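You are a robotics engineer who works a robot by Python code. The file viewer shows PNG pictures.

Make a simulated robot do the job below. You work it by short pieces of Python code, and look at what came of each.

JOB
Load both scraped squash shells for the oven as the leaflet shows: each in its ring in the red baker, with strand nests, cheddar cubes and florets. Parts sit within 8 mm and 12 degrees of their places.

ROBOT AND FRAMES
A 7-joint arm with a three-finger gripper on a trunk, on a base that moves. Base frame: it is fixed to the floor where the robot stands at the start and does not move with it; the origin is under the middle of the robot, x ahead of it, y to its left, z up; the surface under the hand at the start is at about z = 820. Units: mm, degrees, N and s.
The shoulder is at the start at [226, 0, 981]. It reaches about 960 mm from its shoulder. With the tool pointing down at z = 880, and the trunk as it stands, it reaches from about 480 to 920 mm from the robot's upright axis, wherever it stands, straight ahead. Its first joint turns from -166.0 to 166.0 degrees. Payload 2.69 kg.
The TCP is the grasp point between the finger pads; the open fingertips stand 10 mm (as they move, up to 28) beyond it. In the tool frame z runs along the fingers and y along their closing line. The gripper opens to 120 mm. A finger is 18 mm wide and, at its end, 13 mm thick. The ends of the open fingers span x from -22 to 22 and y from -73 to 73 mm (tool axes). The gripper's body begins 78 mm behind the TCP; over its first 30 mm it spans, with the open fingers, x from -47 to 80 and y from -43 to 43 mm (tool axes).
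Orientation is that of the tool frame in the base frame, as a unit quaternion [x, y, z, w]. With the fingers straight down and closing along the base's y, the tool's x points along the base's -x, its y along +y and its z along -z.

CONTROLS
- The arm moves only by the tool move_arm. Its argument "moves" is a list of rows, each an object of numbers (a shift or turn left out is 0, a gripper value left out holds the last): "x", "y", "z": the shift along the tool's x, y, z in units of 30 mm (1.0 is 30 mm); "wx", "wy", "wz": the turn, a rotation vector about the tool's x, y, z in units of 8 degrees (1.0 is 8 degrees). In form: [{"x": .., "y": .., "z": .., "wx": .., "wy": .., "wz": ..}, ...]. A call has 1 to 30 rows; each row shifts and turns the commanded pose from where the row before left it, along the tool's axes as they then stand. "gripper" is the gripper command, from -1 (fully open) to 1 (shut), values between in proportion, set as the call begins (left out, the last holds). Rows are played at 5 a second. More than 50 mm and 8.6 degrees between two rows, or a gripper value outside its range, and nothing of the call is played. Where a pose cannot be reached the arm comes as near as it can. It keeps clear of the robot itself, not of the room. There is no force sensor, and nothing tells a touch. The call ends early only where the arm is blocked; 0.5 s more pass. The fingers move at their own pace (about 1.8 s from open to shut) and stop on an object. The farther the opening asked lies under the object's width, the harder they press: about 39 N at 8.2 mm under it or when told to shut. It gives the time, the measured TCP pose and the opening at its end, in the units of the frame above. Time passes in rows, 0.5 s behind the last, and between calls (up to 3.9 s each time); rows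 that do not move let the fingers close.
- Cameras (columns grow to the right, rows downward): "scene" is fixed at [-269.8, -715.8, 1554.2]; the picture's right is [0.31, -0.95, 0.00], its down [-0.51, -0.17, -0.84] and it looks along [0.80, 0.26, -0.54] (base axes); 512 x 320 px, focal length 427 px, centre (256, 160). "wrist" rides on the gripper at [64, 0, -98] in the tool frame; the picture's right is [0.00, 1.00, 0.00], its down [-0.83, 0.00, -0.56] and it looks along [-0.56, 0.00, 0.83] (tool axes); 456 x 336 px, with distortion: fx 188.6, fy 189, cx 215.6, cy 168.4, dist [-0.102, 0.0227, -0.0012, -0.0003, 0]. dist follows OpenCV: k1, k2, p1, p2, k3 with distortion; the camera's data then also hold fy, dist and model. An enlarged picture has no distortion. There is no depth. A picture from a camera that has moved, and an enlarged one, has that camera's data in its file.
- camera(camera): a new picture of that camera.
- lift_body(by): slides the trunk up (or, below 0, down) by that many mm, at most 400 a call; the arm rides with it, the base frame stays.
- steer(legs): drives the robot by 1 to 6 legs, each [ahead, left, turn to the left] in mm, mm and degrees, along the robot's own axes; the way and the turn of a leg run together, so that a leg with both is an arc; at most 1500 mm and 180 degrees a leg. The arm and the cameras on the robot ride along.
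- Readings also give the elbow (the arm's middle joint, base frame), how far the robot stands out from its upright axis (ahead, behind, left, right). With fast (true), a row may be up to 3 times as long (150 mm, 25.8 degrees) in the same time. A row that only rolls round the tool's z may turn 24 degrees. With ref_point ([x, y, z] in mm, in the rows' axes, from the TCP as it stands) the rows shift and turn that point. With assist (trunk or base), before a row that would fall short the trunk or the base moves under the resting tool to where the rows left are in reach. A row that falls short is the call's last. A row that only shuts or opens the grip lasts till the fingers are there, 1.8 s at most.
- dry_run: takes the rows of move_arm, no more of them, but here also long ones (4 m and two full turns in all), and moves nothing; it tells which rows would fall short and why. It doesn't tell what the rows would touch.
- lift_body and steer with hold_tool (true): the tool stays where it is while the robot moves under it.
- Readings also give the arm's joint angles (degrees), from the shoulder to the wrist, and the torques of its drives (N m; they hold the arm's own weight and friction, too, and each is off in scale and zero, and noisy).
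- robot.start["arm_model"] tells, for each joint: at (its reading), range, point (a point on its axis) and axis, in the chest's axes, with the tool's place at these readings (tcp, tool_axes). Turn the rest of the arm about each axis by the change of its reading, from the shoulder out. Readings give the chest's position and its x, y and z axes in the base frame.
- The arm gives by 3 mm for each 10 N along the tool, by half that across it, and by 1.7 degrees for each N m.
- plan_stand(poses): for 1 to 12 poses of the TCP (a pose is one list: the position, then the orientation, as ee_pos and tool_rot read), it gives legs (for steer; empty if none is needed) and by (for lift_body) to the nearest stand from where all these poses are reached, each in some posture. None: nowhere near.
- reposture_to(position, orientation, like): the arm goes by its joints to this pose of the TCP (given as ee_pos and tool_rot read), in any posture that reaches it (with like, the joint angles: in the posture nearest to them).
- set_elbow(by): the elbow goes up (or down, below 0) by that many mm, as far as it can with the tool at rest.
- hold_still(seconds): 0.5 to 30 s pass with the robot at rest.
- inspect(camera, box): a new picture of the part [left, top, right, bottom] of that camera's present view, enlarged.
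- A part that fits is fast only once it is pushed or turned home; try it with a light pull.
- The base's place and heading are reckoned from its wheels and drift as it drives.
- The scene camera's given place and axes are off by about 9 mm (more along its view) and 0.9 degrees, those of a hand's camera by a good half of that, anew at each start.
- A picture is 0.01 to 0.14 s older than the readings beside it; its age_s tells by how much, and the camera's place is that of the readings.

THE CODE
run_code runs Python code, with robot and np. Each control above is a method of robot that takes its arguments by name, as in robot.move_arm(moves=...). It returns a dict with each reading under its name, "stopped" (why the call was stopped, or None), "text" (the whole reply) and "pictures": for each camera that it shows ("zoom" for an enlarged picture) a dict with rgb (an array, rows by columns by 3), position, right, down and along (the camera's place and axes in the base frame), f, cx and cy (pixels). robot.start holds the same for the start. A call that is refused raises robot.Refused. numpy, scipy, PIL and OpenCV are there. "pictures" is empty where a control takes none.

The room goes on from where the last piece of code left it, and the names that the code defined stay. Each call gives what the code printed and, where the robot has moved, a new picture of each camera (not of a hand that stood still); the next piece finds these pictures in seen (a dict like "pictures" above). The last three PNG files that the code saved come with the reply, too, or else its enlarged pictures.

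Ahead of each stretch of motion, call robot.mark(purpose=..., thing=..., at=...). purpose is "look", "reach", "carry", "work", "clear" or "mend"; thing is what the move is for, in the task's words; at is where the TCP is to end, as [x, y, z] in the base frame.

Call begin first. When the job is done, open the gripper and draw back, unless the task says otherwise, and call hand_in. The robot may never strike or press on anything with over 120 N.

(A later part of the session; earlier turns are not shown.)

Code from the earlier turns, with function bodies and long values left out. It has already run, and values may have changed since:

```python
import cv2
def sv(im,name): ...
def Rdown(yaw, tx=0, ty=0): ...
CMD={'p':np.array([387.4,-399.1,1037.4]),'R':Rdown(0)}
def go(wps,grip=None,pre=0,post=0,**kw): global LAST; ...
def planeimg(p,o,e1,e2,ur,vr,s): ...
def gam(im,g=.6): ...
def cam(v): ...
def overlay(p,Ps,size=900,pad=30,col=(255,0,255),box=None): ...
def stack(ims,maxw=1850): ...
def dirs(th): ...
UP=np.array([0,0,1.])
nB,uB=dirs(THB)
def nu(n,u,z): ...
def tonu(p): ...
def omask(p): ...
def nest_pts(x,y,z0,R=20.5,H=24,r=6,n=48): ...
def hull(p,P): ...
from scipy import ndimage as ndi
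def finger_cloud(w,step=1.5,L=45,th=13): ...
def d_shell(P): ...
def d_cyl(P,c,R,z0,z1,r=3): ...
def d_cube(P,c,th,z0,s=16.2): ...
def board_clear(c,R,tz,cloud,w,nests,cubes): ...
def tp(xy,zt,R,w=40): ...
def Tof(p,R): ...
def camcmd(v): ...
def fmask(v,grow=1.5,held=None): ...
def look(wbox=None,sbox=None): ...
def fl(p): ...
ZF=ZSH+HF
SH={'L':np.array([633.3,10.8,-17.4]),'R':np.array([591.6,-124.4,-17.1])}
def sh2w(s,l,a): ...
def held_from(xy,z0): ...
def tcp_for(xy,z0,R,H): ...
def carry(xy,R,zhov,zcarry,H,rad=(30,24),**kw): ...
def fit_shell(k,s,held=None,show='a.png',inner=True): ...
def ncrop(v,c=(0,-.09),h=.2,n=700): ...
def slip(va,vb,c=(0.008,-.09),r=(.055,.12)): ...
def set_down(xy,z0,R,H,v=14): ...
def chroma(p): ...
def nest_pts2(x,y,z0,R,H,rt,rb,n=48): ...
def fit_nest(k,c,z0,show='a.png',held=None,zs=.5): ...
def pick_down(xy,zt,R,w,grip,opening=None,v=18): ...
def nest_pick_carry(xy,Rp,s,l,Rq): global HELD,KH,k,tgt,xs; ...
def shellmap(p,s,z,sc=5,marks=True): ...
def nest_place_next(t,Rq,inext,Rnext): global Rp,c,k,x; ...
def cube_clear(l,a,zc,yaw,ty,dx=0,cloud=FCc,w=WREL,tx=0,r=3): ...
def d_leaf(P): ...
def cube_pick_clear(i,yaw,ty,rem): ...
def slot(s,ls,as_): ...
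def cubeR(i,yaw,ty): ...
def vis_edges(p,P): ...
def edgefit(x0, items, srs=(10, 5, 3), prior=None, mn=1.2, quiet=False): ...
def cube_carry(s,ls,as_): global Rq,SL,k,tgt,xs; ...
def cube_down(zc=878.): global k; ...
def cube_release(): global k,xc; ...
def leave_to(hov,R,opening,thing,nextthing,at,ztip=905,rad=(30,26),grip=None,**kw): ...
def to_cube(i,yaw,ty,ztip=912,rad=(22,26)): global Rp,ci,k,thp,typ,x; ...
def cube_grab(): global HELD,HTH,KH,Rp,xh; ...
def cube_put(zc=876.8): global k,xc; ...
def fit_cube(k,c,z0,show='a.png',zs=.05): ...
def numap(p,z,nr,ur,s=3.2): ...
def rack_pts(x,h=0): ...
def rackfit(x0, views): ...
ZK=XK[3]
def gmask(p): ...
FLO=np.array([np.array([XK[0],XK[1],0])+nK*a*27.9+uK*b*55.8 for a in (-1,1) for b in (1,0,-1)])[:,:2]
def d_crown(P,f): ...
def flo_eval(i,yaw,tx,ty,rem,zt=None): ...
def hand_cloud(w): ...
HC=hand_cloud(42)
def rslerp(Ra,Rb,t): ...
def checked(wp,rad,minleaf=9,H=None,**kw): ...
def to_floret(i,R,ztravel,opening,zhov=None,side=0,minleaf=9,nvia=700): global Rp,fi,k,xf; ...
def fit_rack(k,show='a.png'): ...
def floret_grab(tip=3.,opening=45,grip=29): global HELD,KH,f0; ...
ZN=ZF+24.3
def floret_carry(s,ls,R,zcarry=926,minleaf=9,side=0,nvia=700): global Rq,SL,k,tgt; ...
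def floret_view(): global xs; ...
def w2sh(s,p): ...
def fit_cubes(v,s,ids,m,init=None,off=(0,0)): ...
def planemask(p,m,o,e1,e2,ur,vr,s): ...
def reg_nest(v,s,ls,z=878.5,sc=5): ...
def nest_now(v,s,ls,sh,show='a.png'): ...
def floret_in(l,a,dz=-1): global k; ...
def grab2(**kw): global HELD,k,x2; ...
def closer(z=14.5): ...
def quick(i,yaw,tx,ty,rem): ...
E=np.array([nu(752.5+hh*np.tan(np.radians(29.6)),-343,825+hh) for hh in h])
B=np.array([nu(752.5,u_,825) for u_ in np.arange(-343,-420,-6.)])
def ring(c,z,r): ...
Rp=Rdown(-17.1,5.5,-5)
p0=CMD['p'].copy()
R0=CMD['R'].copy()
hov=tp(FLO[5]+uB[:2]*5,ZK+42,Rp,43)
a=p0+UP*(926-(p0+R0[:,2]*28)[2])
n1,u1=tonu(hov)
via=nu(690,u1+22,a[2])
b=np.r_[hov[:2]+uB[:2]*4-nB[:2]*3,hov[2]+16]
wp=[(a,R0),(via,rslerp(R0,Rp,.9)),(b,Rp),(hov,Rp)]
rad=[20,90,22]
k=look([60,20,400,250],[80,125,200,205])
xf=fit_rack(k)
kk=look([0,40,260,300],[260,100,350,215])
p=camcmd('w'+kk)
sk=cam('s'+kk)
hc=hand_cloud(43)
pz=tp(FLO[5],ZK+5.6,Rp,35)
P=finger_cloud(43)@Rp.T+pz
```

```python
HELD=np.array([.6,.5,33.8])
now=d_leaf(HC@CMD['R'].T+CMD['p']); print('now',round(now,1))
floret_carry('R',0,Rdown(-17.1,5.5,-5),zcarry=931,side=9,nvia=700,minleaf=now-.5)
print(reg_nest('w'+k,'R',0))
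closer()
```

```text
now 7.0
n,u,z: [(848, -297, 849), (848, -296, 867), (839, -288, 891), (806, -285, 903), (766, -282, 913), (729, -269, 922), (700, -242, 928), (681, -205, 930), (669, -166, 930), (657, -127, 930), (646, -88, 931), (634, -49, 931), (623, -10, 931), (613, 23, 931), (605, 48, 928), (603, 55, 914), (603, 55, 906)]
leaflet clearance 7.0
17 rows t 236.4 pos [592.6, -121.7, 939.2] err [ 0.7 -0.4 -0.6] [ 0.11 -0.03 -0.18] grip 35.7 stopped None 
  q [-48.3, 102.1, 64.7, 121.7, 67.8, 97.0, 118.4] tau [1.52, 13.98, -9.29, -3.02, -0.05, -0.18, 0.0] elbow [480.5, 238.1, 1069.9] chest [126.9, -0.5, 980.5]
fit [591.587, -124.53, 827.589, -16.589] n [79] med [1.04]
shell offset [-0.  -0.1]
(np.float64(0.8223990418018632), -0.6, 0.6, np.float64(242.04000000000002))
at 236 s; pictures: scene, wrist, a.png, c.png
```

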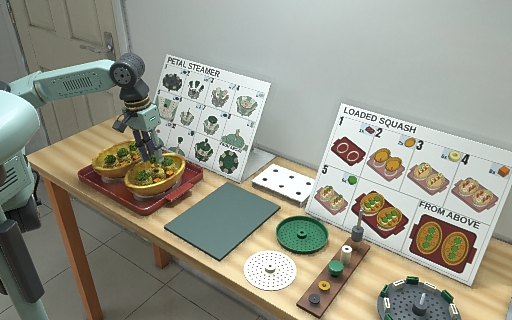

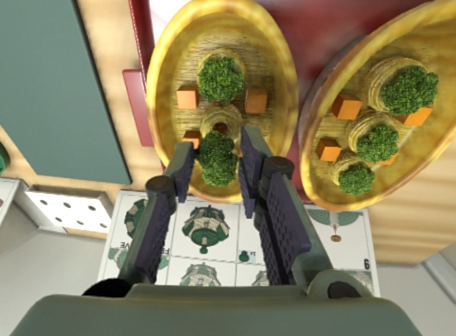

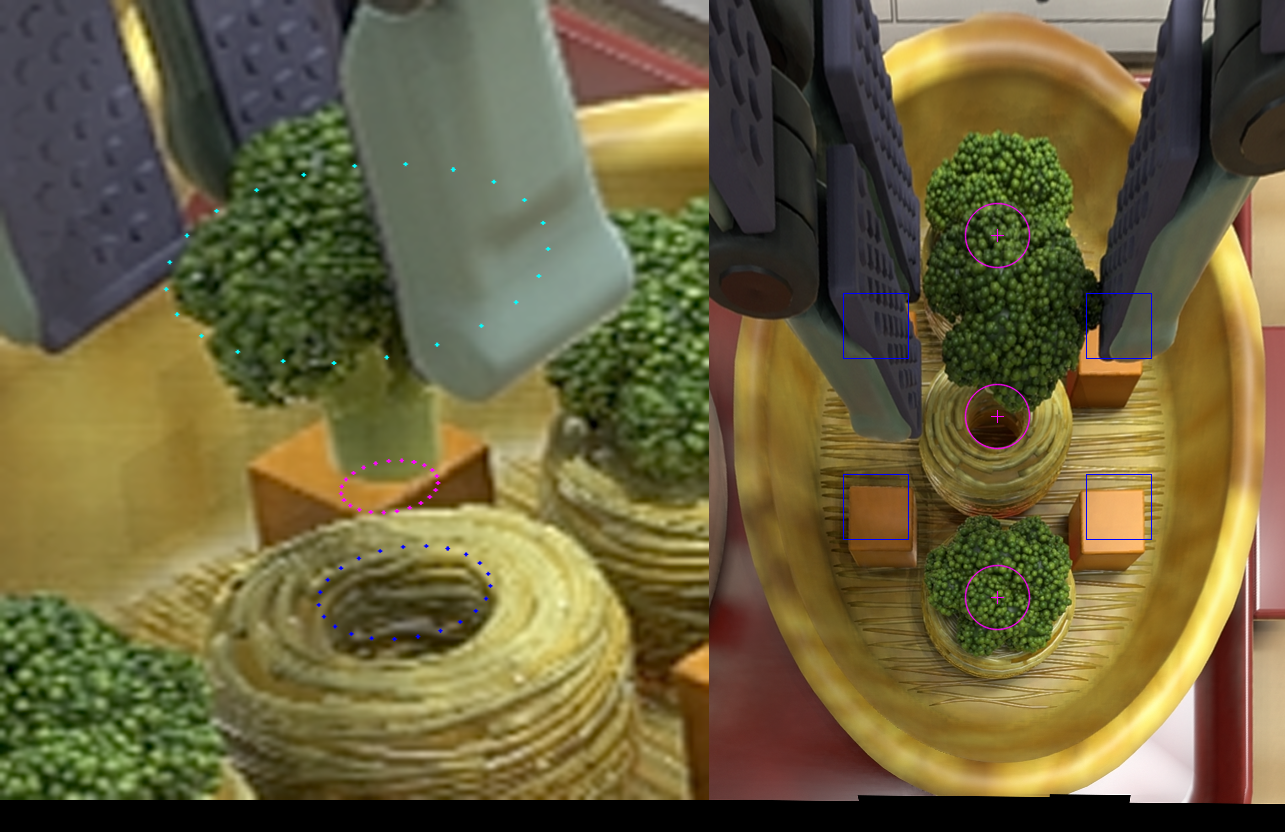

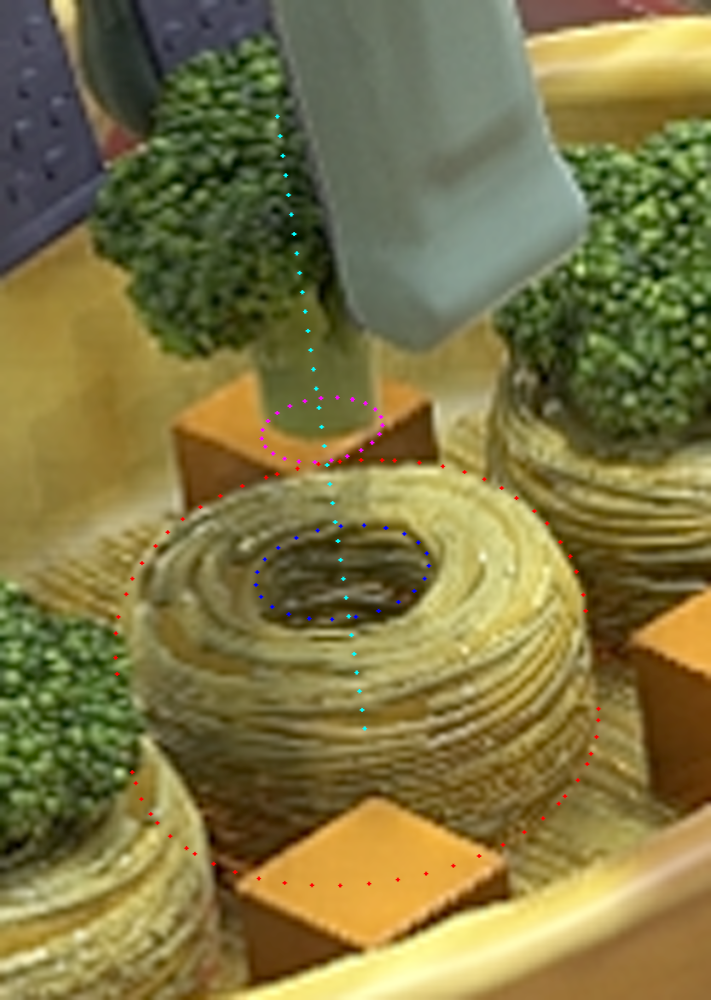

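```python
floret_in(1.5,-.1,dz=-.8)
```

```text
5 rows t 237.7 pos [592.2, -122.6, 911.5] err [ 0.6 -1.  -0.5] [ 0.09 -0.13 -0.06] grip 35.7 stopped None 
  q [-48.8, 100.7, 68.2, 123.9, 70.6, 94.4, 118.1] tau [0.99, 13.05, -9.13, -2.89, -0.01, -0.28, -0.01] elbow [482.0, 242.6, 1061.3] chest [126.1, -0.1, 981.3]
at 238 s; pictures: scene, wrist, a.png
```

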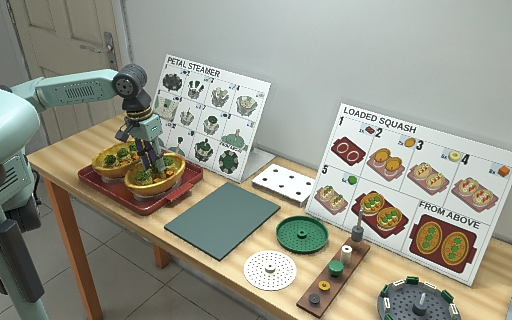

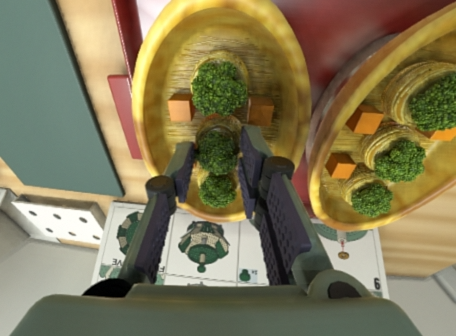

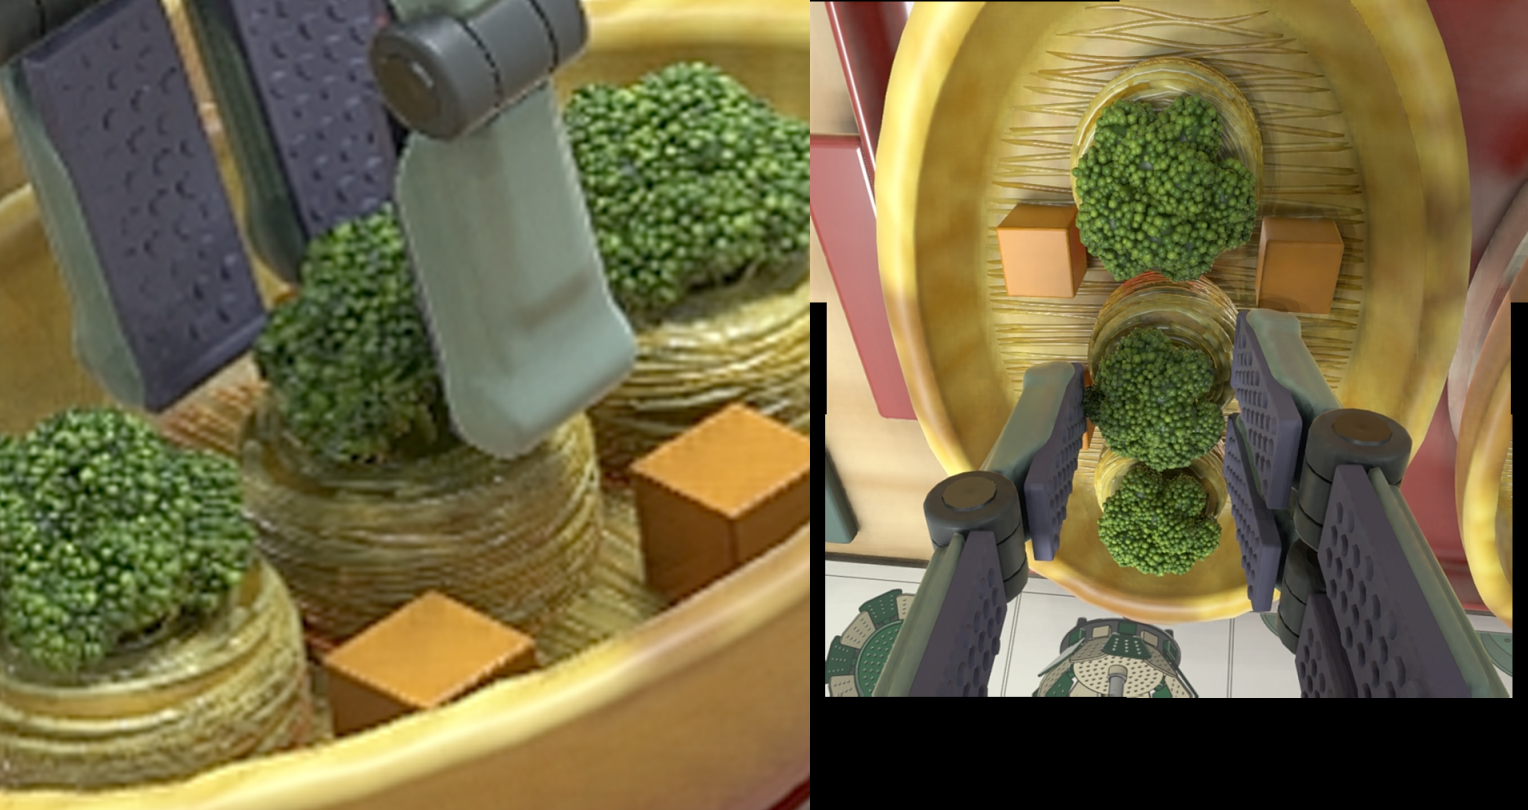

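```python
p0=CMD['p'].copy(); R0=CMD['R'].copy(); Re=Rdown(-17.1,0,0); pe=nu(585,115,1030)
robot.mark(purpose='clear',thing='loaded squash shells',at=fl(pe))
go([],grip=46,post=1)
go([(p0+UP*45,R0)],v0=.35,v1=1.)
go([(pe,Re)],grip=120,v0=1.,post=2)
k=look([60,0,400,230],[70,125,210,220])
sv(gam(cam('s'+k)['rgb'],.85),'a.png')
sv(gam(camcmd('w'+k)['rgb'],.9),'b.png')
```

```text
1 rows t 238.4 pos [592.2, -122.6, 911.6] err [ 0.6 -1.  -0.4] [ 0.09 -0.13 -0.06] grip 46.5 stopped None 
  q [-48.8, 100.7, 68.2, 123.9, 70.6, 94.4, 118.1] tau [1.53, 13.45, -9.14, -2.75, -0.06, -0.14, 0.07] elbow [482.0, 242.6, 1061.3] chest [126.1, -0.1, 981.3]
3 rows t 239.4 pos [592.8, -121.0, 958.3] err [1.2 0.6 1.3] [-0.04 -0.24 -0.19] grip 46.5 stopped None 
  q [-48.1, 103.8, 63.1, 120.0, 65.8, 98.0, 118.9] tau [1.44, 13.1, -8.54, -3.29, -0.1, -0.23, 0.0] elbow [481.7, 237.0, 1084.9] chest [126.1, -0.1, 981.2]
6 rows t 240.7 pos [594.7, -63.0, 1030.7] err [ 1.7 -1.   0.7] [ 0.19 -0.26 -0.04] grip 119.9 stopped None 
  q [-50.8, 109.5, 57.4, 110.4, 58.5, 111.1, 125.9] tau [1.72, 14.11, -8.05, -3.44, -0.13, 0.17, 0.05] elbow [459.1, 237.7, 1120.6] chest [126.1, -0.1, 981.3]
at 241 s; pictures: scene, wrist, a.png, b.png
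```

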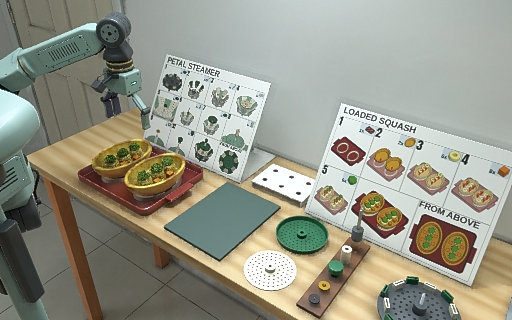

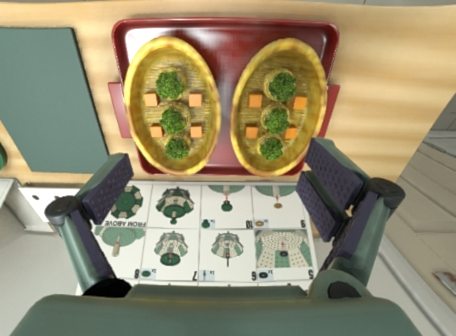

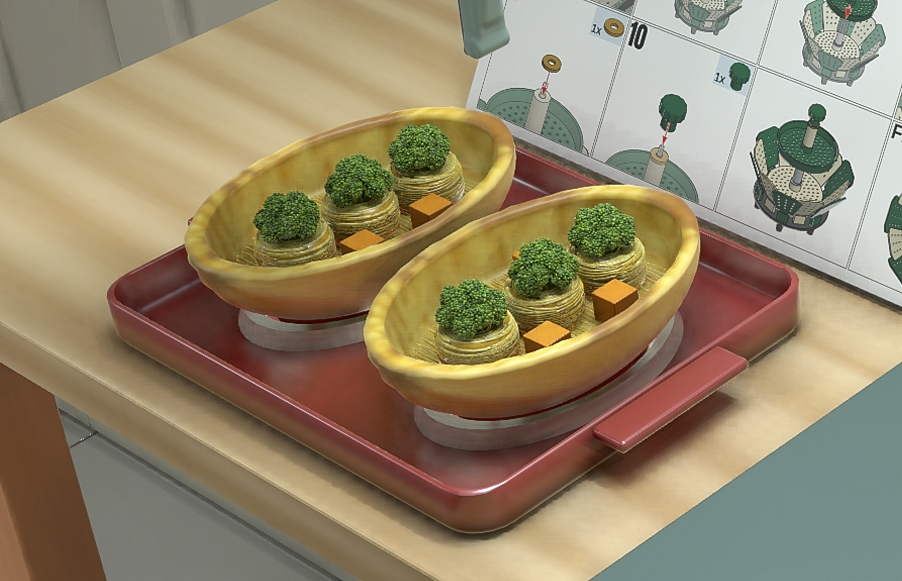

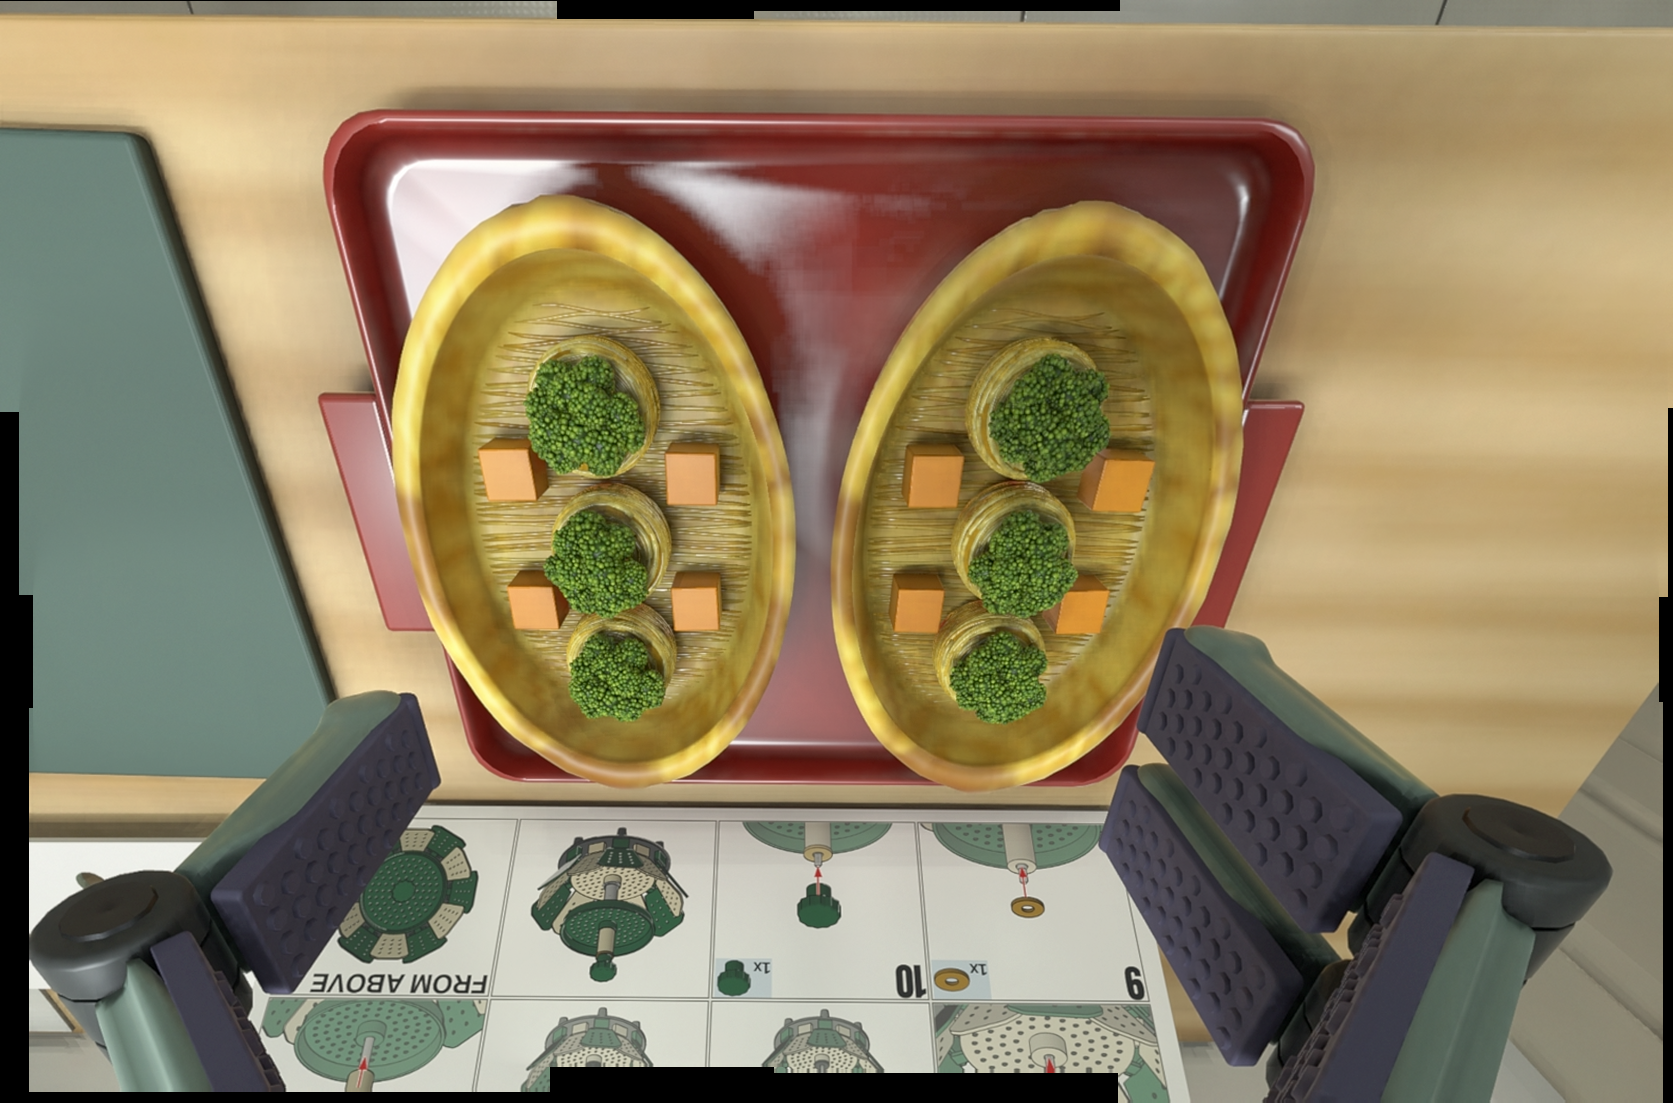

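```python
p=camcmd('w'+k); Ps=[]
for s in 'LR':
    x=fit_shell(k,s,show=None); n_,u_=dirs(SH[s][2]); c=x[:2]; dz=x[2]-828.; print(s,np.round(x,1))
    for l in (45.3,0,-45.3):
        o=np.array([*(c+n_[:2]*l),ZN+9+dz]); Ps.append(ring(o,o[2],17.5))
        im=planeimg(p,o,n_,u_,(-23,23),(-23,23),6)
        g=ndi.binary_fill_holes(ndi.binary_closing(np.pad(gmask(dict(rgb=im))&(im[...,1]>im[...,0]*1.1),8),iterations=4))[8:-8,8:-8]
        lab,_=ndi.label(ndi.binary_opening(g,iterations=8)); g=lab==lab[138,138]; cy,cx=ndi.center_of_mass(g)
        print('  floret',l,'off',round((cx-138)/6,1),round((cy-138)/6,1),'R',round(np.sqrt(g.sum()/np.pi)/6,1))
    for l in (22.7,-22.7):
        for a_ in (30.4,-30.4):
            o=c+n_[:2]*l+u_[:2]*a_; Ps.append(np.array([[*(o+n_[:2]*i_*8+u_[:2]*j_*8),ZF+16+dz] for i_ in np.linspace(-1,1,5) for j_ in np.linspace(-1,1,5) if max(abs(i_),abs(j_))==1]))
sv(overlay(p,Ps,size=1100,pad=120),'a.png')
z=robot.inspect(camera='scene',box=[405,195,490,285])['pictures']['zoom']['rgb']; sv(z,'b.png')
A=robot.start['pictures']['scene']['rgb']; Bn=robot.camera(camera='scene')['pictures']['scene']['rgb']
sv(cv2.resize(np.vstack([A,Bn]),None,fx=2,fy=2,interpolation=cv2.INTER_CUBIC),'c.png')
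```

```text
fit [632.008, 12.545, 825.767, -17.17] n [110] med [0.84]
L [632.   12.5 825.8 -17.2]
  floret 45.3 off -1.7 -1.5 R 17.1
  floret 0 off 1.3 -1.5 R 16.8
  floret -45.3 off 1.4 -1.8 R 16.6
fit [589.961, -123.318, 826.341, -17.051] n [120] med [0.74]
R [ 590.  -123.3  826.3  -17.1]
  floret 45.3 off -0.3 0.4 R 16.9
  floret 0 off 2.6 -0.8 R 16.6
  floret -45.3 off 2.2 0.3 R 16.5
at 241 s; pictures: a.png, b.png, c.png
```

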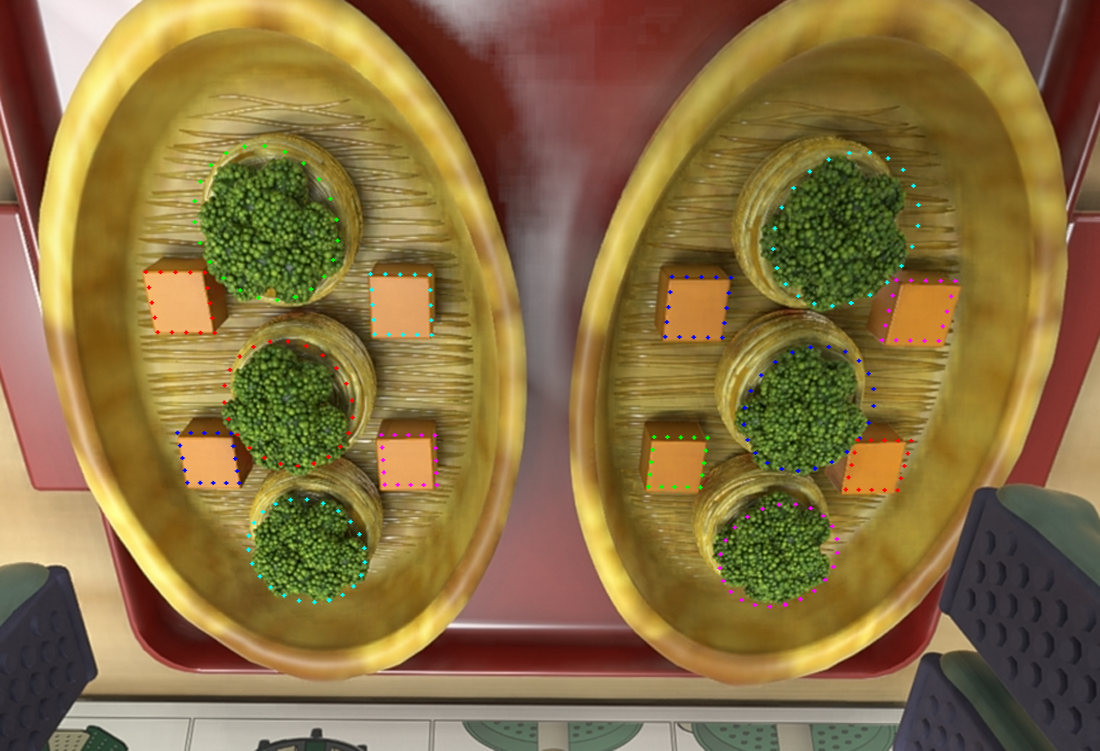

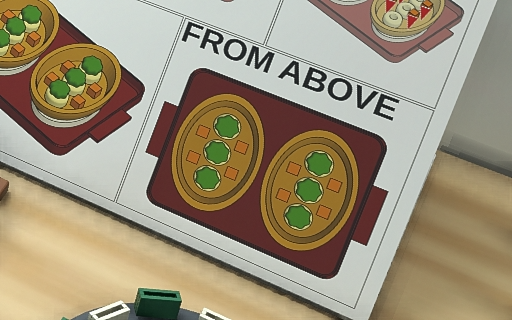

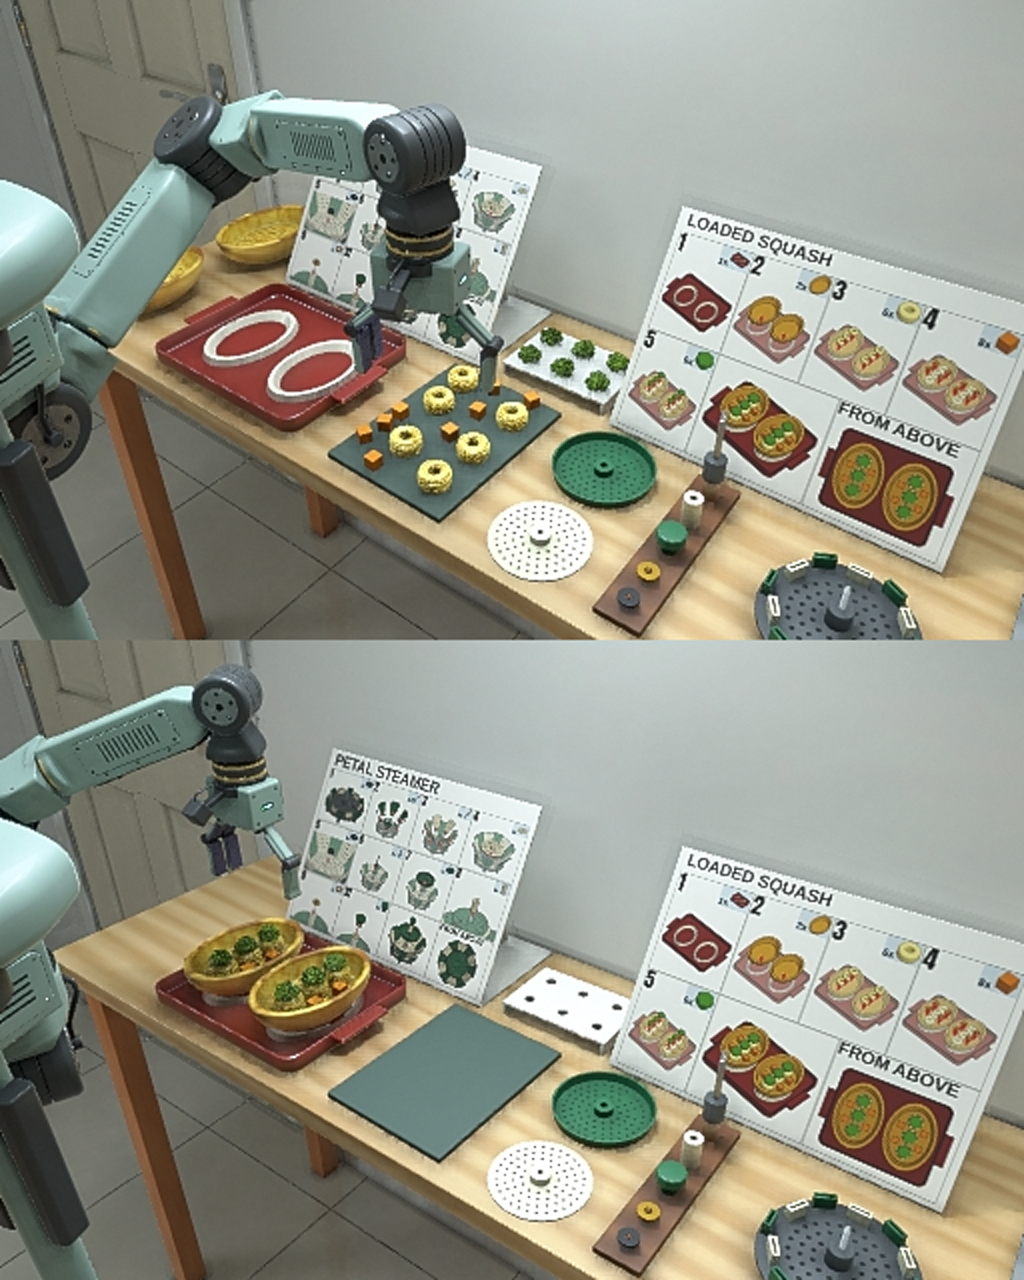

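Request:
hand_in()

```text
Handed in.
```

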